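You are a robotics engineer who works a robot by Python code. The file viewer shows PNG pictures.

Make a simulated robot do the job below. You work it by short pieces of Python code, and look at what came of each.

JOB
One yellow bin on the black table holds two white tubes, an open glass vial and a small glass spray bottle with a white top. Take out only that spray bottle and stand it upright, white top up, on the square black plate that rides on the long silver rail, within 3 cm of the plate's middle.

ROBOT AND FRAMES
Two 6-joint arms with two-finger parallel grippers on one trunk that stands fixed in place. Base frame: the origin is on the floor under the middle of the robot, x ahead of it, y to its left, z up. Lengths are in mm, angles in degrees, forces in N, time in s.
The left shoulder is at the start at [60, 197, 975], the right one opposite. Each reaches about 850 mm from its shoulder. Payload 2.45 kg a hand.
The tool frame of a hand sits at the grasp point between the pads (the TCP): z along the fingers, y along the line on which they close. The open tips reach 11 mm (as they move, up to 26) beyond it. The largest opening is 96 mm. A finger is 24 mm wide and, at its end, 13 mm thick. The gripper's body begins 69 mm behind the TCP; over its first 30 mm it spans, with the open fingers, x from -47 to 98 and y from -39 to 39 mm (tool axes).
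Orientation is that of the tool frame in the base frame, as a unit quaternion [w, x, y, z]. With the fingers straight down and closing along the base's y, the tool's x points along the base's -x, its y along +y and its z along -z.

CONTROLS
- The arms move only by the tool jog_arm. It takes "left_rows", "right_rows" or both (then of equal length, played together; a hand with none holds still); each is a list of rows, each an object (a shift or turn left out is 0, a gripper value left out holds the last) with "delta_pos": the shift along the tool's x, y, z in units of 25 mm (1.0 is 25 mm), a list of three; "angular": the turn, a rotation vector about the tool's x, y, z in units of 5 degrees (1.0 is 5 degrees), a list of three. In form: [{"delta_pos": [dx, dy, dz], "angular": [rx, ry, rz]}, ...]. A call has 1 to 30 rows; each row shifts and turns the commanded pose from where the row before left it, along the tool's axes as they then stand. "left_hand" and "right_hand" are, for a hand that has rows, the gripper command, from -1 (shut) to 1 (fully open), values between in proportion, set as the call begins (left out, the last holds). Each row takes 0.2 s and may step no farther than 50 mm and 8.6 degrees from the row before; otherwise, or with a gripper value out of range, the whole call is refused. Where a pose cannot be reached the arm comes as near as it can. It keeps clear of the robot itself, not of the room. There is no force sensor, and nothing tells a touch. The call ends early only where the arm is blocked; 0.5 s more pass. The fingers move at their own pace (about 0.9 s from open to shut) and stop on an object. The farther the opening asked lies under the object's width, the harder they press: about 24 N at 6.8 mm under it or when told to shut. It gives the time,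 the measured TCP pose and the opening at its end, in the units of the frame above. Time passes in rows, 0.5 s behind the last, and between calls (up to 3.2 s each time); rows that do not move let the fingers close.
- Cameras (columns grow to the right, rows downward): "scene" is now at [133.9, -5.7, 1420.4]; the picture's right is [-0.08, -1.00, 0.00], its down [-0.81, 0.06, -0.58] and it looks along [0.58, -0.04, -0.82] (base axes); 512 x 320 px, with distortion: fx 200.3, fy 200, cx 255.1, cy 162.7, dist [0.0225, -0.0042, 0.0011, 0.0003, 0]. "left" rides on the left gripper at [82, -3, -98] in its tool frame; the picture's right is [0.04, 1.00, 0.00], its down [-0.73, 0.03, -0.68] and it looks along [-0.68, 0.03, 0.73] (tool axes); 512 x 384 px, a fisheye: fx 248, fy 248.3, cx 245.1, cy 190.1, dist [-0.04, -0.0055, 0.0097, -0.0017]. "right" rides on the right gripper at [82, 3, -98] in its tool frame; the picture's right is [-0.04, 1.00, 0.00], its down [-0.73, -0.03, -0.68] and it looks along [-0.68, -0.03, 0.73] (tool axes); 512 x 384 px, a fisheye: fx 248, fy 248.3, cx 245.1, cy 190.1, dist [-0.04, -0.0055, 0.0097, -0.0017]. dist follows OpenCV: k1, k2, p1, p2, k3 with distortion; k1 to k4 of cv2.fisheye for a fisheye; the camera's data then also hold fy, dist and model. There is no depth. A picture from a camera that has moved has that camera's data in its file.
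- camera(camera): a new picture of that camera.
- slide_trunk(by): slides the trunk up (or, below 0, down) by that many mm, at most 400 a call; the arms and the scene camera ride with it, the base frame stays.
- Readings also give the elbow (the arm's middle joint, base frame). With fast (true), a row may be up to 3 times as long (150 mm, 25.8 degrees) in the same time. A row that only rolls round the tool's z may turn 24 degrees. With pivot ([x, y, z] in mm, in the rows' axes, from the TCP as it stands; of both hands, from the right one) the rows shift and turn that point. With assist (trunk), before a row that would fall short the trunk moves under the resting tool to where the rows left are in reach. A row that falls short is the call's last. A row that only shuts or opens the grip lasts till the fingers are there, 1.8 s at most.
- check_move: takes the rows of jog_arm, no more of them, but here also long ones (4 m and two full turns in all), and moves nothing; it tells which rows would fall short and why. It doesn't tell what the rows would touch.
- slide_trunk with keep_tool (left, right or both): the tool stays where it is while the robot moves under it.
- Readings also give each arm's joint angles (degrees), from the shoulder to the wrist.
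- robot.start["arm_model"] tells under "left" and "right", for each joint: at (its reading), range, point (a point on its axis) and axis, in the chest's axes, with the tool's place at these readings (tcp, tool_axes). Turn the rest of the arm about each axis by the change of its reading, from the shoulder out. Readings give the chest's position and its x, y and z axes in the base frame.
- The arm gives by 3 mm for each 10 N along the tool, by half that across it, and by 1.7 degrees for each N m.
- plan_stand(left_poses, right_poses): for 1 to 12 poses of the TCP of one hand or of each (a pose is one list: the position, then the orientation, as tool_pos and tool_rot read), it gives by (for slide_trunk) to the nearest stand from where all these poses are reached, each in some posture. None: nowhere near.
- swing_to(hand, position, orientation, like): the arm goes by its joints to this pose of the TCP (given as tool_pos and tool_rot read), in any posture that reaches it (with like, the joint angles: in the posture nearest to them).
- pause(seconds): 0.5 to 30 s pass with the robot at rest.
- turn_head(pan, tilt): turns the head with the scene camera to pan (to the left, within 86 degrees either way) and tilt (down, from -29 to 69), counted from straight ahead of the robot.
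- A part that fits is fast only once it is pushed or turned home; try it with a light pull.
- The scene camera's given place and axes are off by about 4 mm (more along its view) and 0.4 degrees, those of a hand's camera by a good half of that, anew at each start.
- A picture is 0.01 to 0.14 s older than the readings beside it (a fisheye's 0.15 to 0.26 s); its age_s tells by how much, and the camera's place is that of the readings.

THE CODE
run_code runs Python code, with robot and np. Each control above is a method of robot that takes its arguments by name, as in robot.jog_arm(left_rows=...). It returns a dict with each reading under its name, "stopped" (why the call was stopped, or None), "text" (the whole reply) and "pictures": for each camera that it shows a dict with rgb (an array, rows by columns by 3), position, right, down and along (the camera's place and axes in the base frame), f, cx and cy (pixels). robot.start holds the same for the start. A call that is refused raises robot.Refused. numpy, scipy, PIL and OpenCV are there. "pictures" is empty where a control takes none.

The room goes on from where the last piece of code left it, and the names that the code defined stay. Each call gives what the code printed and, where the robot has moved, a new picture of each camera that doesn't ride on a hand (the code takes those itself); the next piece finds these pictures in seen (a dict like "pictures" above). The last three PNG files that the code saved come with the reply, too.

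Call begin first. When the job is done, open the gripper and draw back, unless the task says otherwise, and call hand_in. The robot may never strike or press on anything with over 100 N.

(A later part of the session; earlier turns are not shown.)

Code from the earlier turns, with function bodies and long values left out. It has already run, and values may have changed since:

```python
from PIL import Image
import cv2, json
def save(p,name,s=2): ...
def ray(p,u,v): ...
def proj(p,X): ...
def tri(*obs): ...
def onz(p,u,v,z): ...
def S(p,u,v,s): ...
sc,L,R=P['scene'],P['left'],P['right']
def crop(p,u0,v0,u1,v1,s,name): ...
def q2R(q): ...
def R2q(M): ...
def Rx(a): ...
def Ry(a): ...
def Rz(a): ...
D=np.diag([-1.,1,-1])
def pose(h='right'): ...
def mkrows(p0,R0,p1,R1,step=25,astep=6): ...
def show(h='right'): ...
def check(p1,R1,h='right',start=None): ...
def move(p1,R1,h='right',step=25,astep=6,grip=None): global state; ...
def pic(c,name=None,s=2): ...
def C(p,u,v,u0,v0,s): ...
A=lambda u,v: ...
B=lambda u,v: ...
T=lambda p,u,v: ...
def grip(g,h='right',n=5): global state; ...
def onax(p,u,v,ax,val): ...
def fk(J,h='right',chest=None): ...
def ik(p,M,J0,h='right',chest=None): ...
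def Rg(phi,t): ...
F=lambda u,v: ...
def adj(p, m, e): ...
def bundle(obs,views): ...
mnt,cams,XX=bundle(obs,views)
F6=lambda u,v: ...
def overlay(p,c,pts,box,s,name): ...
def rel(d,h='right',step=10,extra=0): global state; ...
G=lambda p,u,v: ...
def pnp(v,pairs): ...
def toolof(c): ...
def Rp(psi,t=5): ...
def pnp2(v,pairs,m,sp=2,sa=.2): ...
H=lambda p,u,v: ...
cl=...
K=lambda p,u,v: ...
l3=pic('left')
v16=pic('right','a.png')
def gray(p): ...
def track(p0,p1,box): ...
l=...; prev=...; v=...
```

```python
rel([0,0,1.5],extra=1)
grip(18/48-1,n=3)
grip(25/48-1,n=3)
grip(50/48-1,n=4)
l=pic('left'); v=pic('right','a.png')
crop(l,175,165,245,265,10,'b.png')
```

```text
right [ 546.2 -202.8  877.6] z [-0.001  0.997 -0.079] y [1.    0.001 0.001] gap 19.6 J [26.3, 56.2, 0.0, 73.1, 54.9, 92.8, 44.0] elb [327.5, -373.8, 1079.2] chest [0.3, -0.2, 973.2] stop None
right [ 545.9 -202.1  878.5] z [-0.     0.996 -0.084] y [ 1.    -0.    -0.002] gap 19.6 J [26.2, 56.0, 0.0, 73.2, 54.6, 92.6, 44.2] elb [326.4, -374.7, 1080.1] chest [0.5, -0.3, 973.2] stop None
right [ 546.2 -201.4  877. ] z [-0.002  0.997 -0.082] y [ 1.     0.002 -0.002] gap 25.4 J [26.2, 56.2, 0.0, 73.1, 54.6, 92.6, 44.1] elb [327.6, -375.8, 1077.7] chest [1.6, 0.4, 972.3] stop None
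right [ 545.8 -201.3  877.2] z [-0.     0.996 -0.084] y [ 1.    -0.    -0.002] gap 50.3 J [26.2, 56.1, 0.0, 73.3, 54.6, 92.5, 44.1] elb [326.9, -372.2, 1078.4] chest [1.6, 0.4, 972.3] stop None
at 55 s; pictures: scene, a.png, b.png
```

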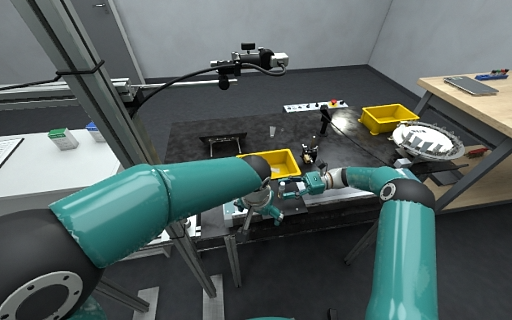

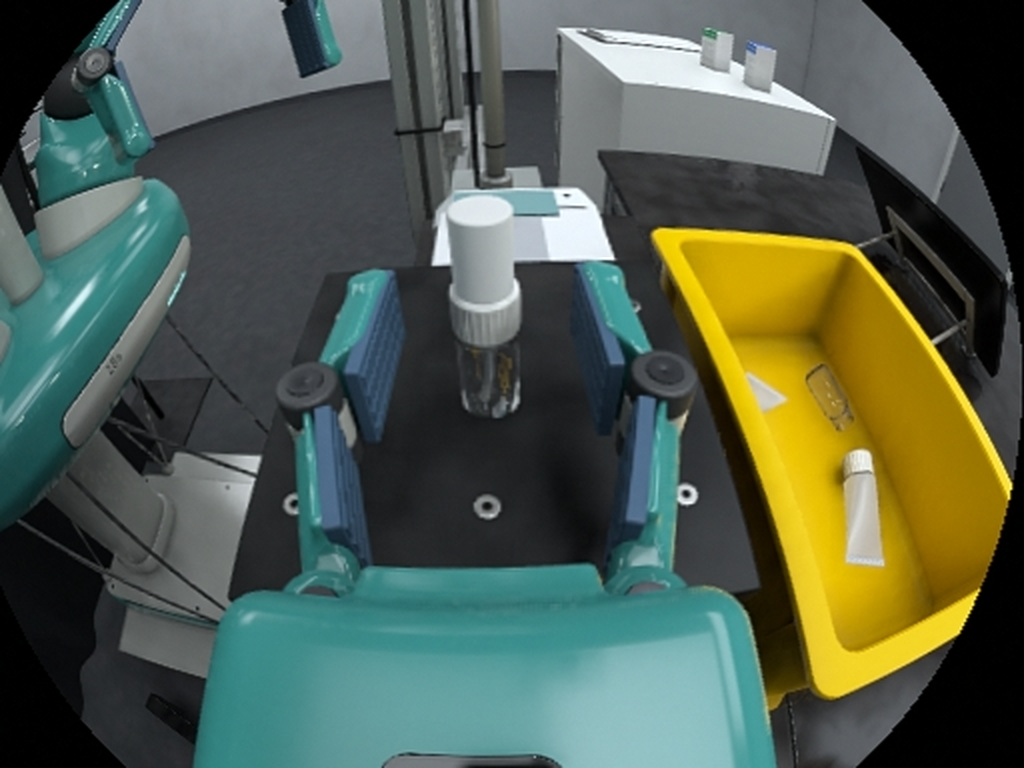

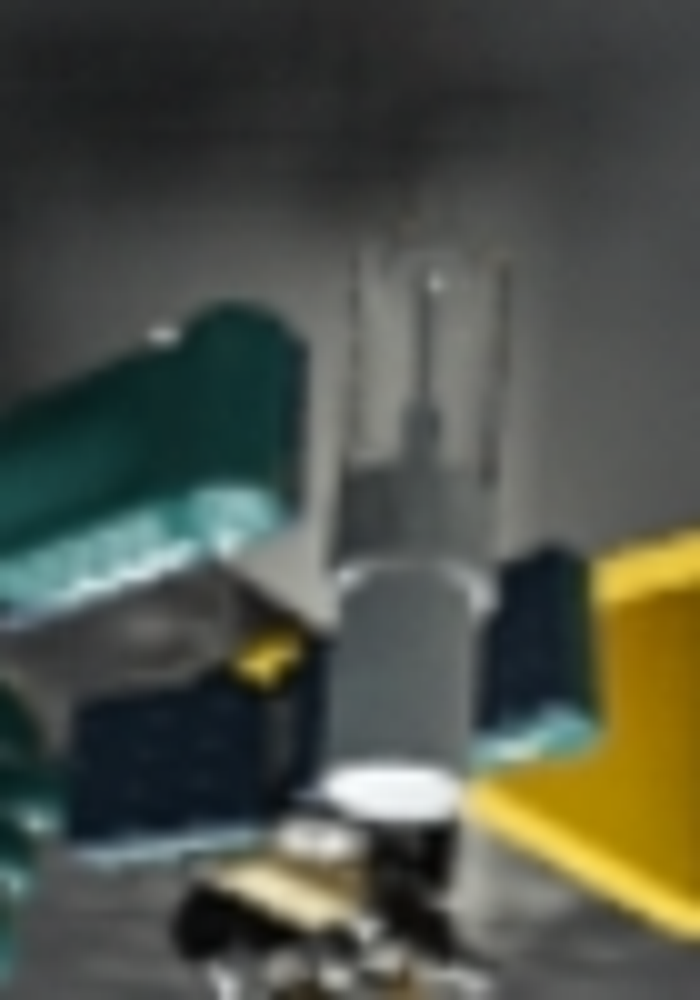

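```python
rel([0,-45,12],step=10)
rel([-10,-45,60],step=15)
grip(1,n=3)
l5=pic('left','a.png'); v17=pic('right','b.png')
crop(l5,135,158,275,288,7,'c.png')
```

```text
right [ 546.9 -249.3  888.2] z [-0.     0.996 -0.084] y [ 1.    -0.    -0.002] gap 50.3 J [29.8, 56.8, 0.0, 65.4, 52.9, 99.0, 48.1] elb [320.9, -389.8, 1066.1] chest [1.5, 0.3, 972.3] stop None
right [ 535.8 -292.6  947.4] z [ 0.001  0.996 -0.085] y [ 1.    -0.001 -0.003] gap 50.3 J [32.3, 51.6, 0.0, 61.2, 53.1, 106.4, 54.5] elb [303.8, -405.5, 1092.0] chest [1.6, 0.4, 972.3] stop None
right [ 536.  -292.5  947.6] z [-0.001  0.997 -0.083] y [ 1.     0.001 -0.003] gap 95.9 J [32.2, 51.7, 0.0, 61.1, 53.2, 106.5, 54.6] elb [304.4, -401.5, 1091.2] chest [1.5, 0.4, 972.3] stop None
at 59 s; pictures: scene, a.png, b.png, c.png
```

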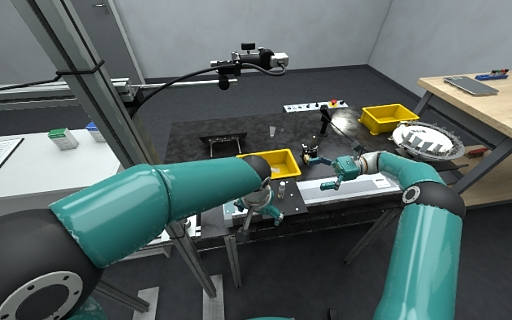

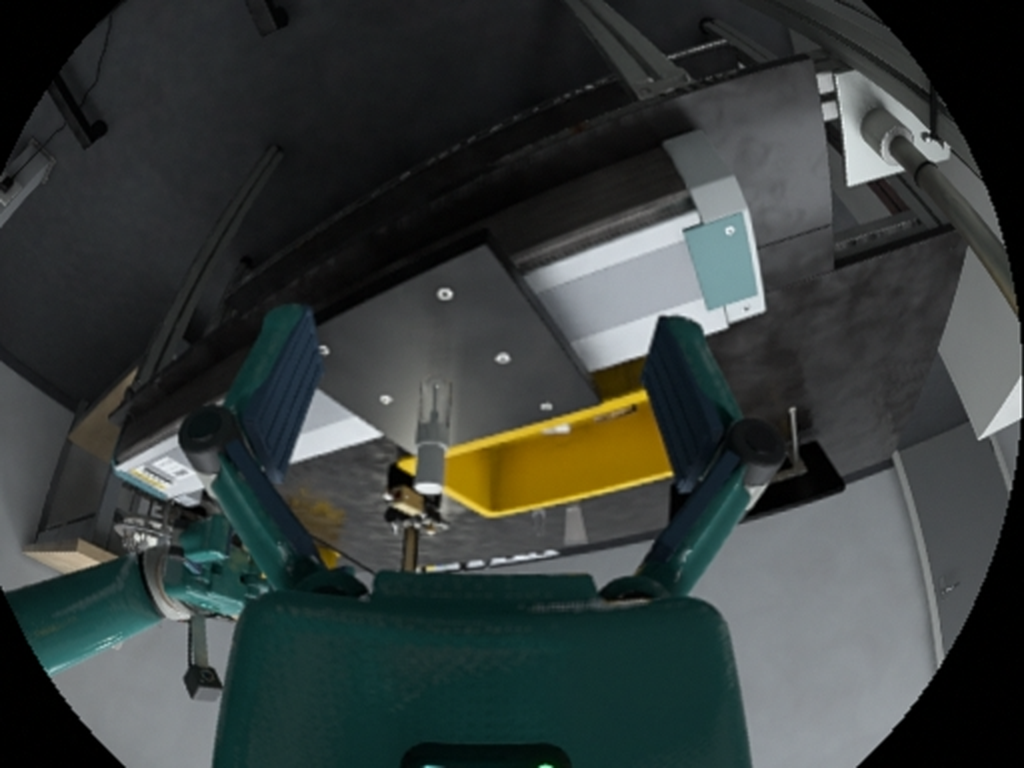

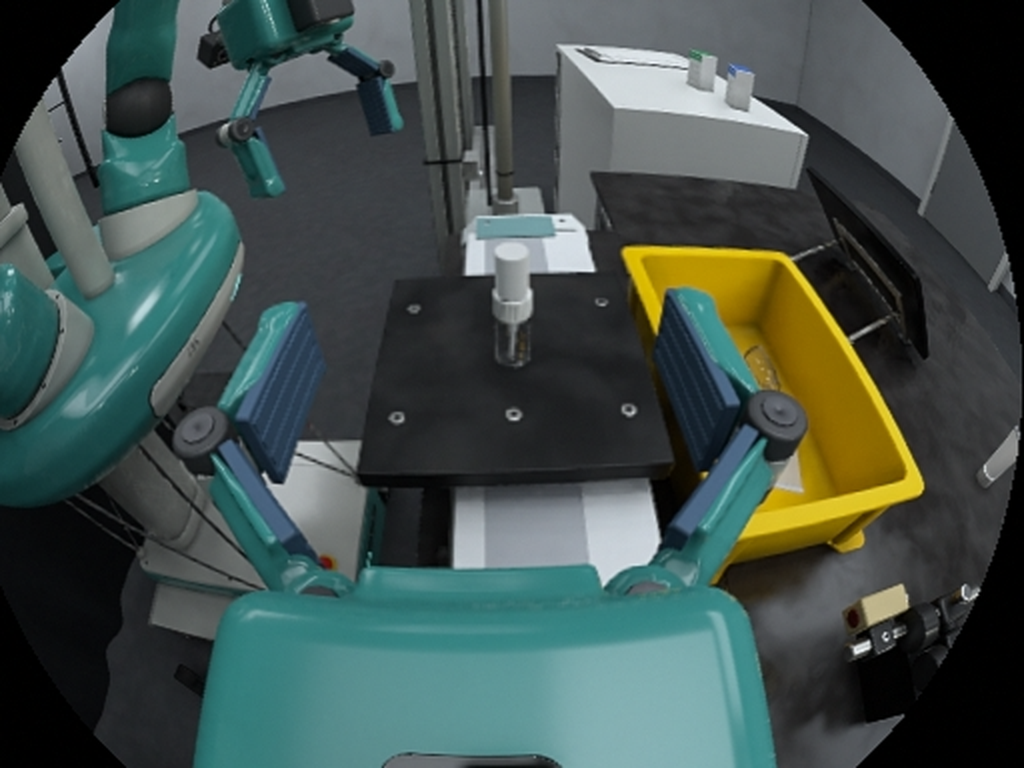

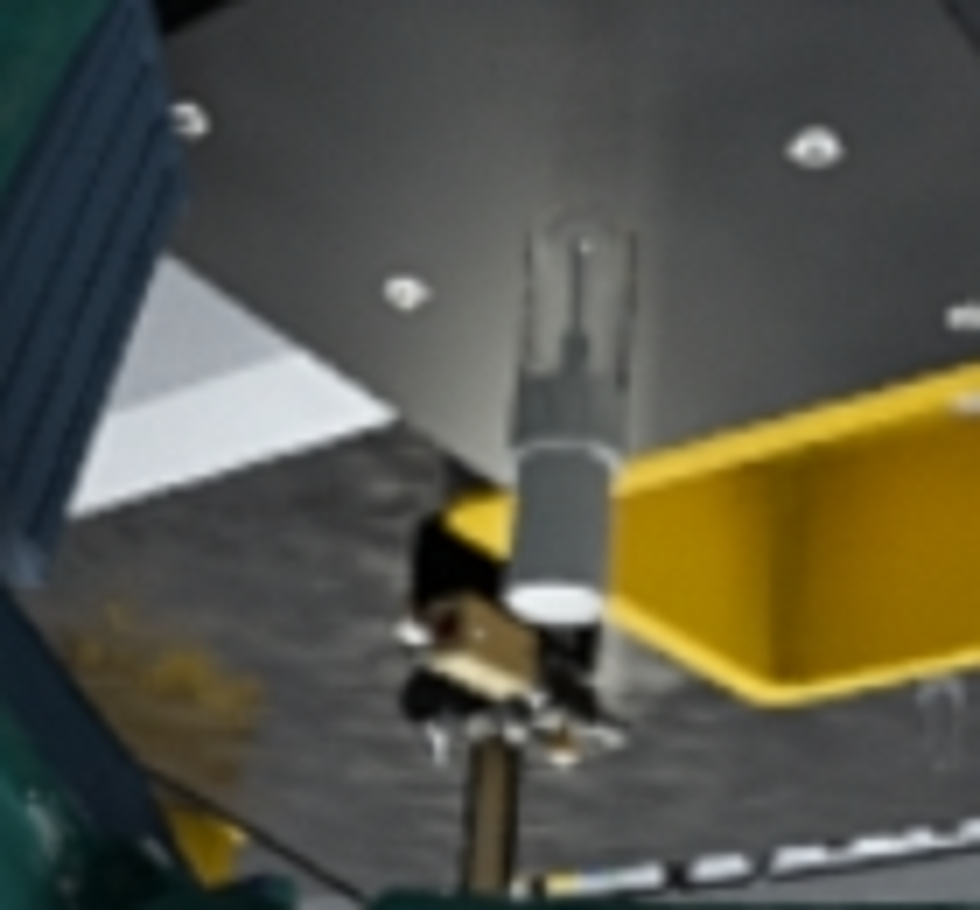

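```python
cl5=pnp2(l5,[(XX['s_ml'],H(l5,815,148)),(XX['s_mr'],H(l5,406,292)),(XX['s_nr'],H(l5,187,120)),(XX['s_nl'],T(l5,445,294)),(XX['s_fl'],T(l5,546,406))],np.zeros(6),3,.5)
cr5=pnp2(v17,[(XX['s_nl'],T(v17,413,308)),(XX['s_fl'],T(v17,601,301)),(XX['s_nr'],T(v17,396,417)),(XX['s_mr'],T(v17,513,414)),(XX['s_fr'],T(v17,629,409))],mnt)
top=tri(H(cl5,554,603),T(cr5,512,251)); bot=tri(H(cl5,584,232),T(cr5,513,355)); print('top',top,'base',bot)
cs=np.array([onz(*T(cr5,u,v),834) for u,v in [(394,280),(359,473),(673,462),(622,273)]]); print(cs,cs.mean(0))
print('offset from middle',(bot[0]-cs.mean(0))[:2])
print('bin outer near right',onz(*T(cr5,720,540),818),'far right',onz(*T(cr5,922,487),818),'near left',onz(*T(cr5,622,249),818),'far left',onz(*T(cr5,788,254),818))
move([420,-40,965],Ry(-8)@D,'left',step=20)
move([432,5,1030],D,'left',step=20)
state=robot.turn_head(pan=-4.5,tilt=54.7)
state=robot.pause(seconds=3)
s9=pic('scene'); 
a=Image.fromarray(sc['rgb']).crop((230,80,350,195)).resize((720,690),Image.BICUBIC); b=Image.fromarray(s9['rgb']).crop((230,80,350,195)).resize((720,690),Image.BICUBIC)
im=Image.new('RGB',(1440,690)); im.paste(a,(0,0)); im.paste(b,(720,0)); im.save('a.png')
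pic('right','b.png');
```

```text
e [-2.36  0.03 -0.33  0.8  -0.46 -0.3 ] rms 0.8
e [ 0.85 -1.78 -2.14 -0.08 -0.04 -0.19] rms 0.73
top (array([ 547.6, -187.2,  906.6]), [0.7, 0.7]) base (array([ 547. , -185.1,  834.7]), [0.7, 0.7])
[[ 466.5 -103.5  834. ]
 [ 469.  -261.7  834. ]
 [ 624.6 -261.8  834. ]
 [ 628.6 -104.4  834. ]] [ 547.175 -182.85   834.   ]
offset from middle [-0.175 -2.25 ]
bin outer near right [ 647.  -300.6  818. ] far right [ 811.9 -294.3  818. ] near left [643.  -47.6 818. ] far left [812.  -42.5 818. ]
left [418.7 -39.4 964.8] z [ 0.142  0.002 -0.99 ] y [-0.004  1.     0.002] gap 96.2 J [-42.0, 30.1, 0.0, 99.5, -23.7, 60.2, 54.4] elb [205.1, 165.5, 1273.2] chest [1.7, 0.3, 972.3] stop None
left [ 433.5    6.6 1031.3] z [-0.004 -0.004 -1.   ] y [-0.     1.    -0.004] gap 96.2 J [-36.3, 27.9, 0.0, 85.8, -16.1, 78.9, 41.2] elb [211.7, 187.3, 1275.0] chest [1.5, 0.3, 972.3] stop None
at 66 s; pictures: scene, a.png, b.png
```

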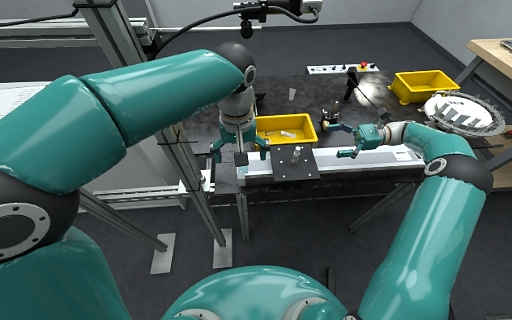

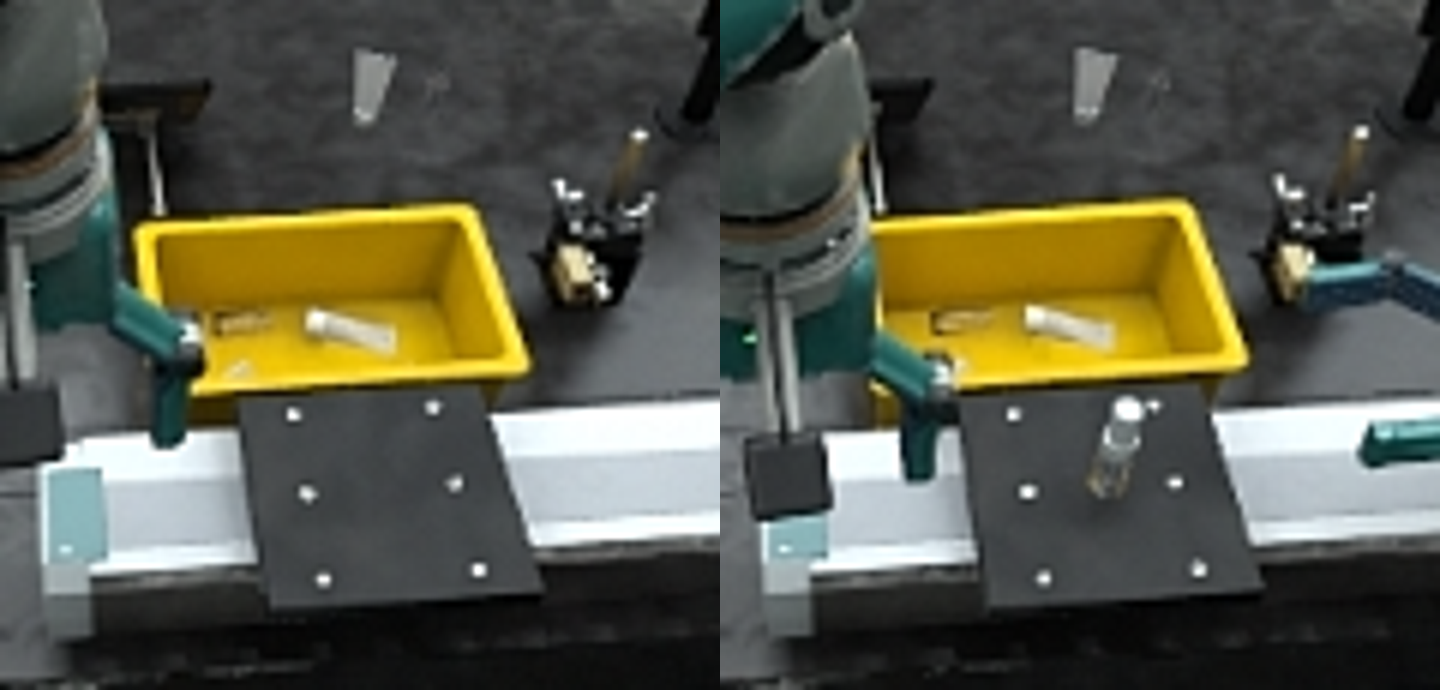

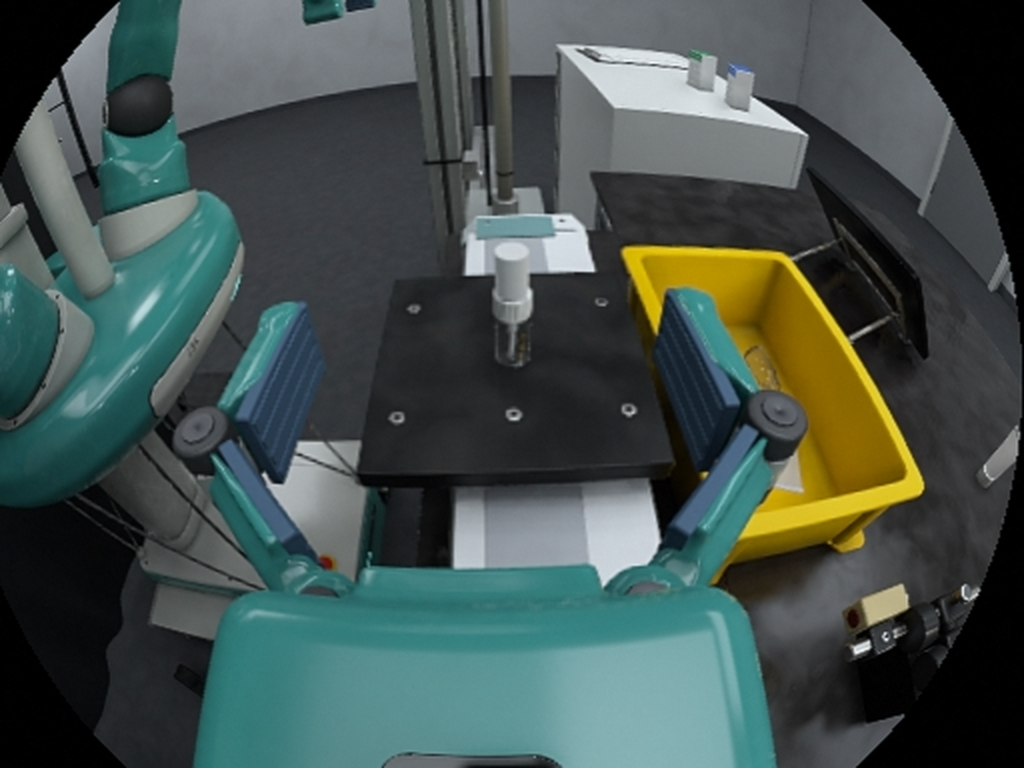

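Request:
hand_in()

```text
Handed in.
```

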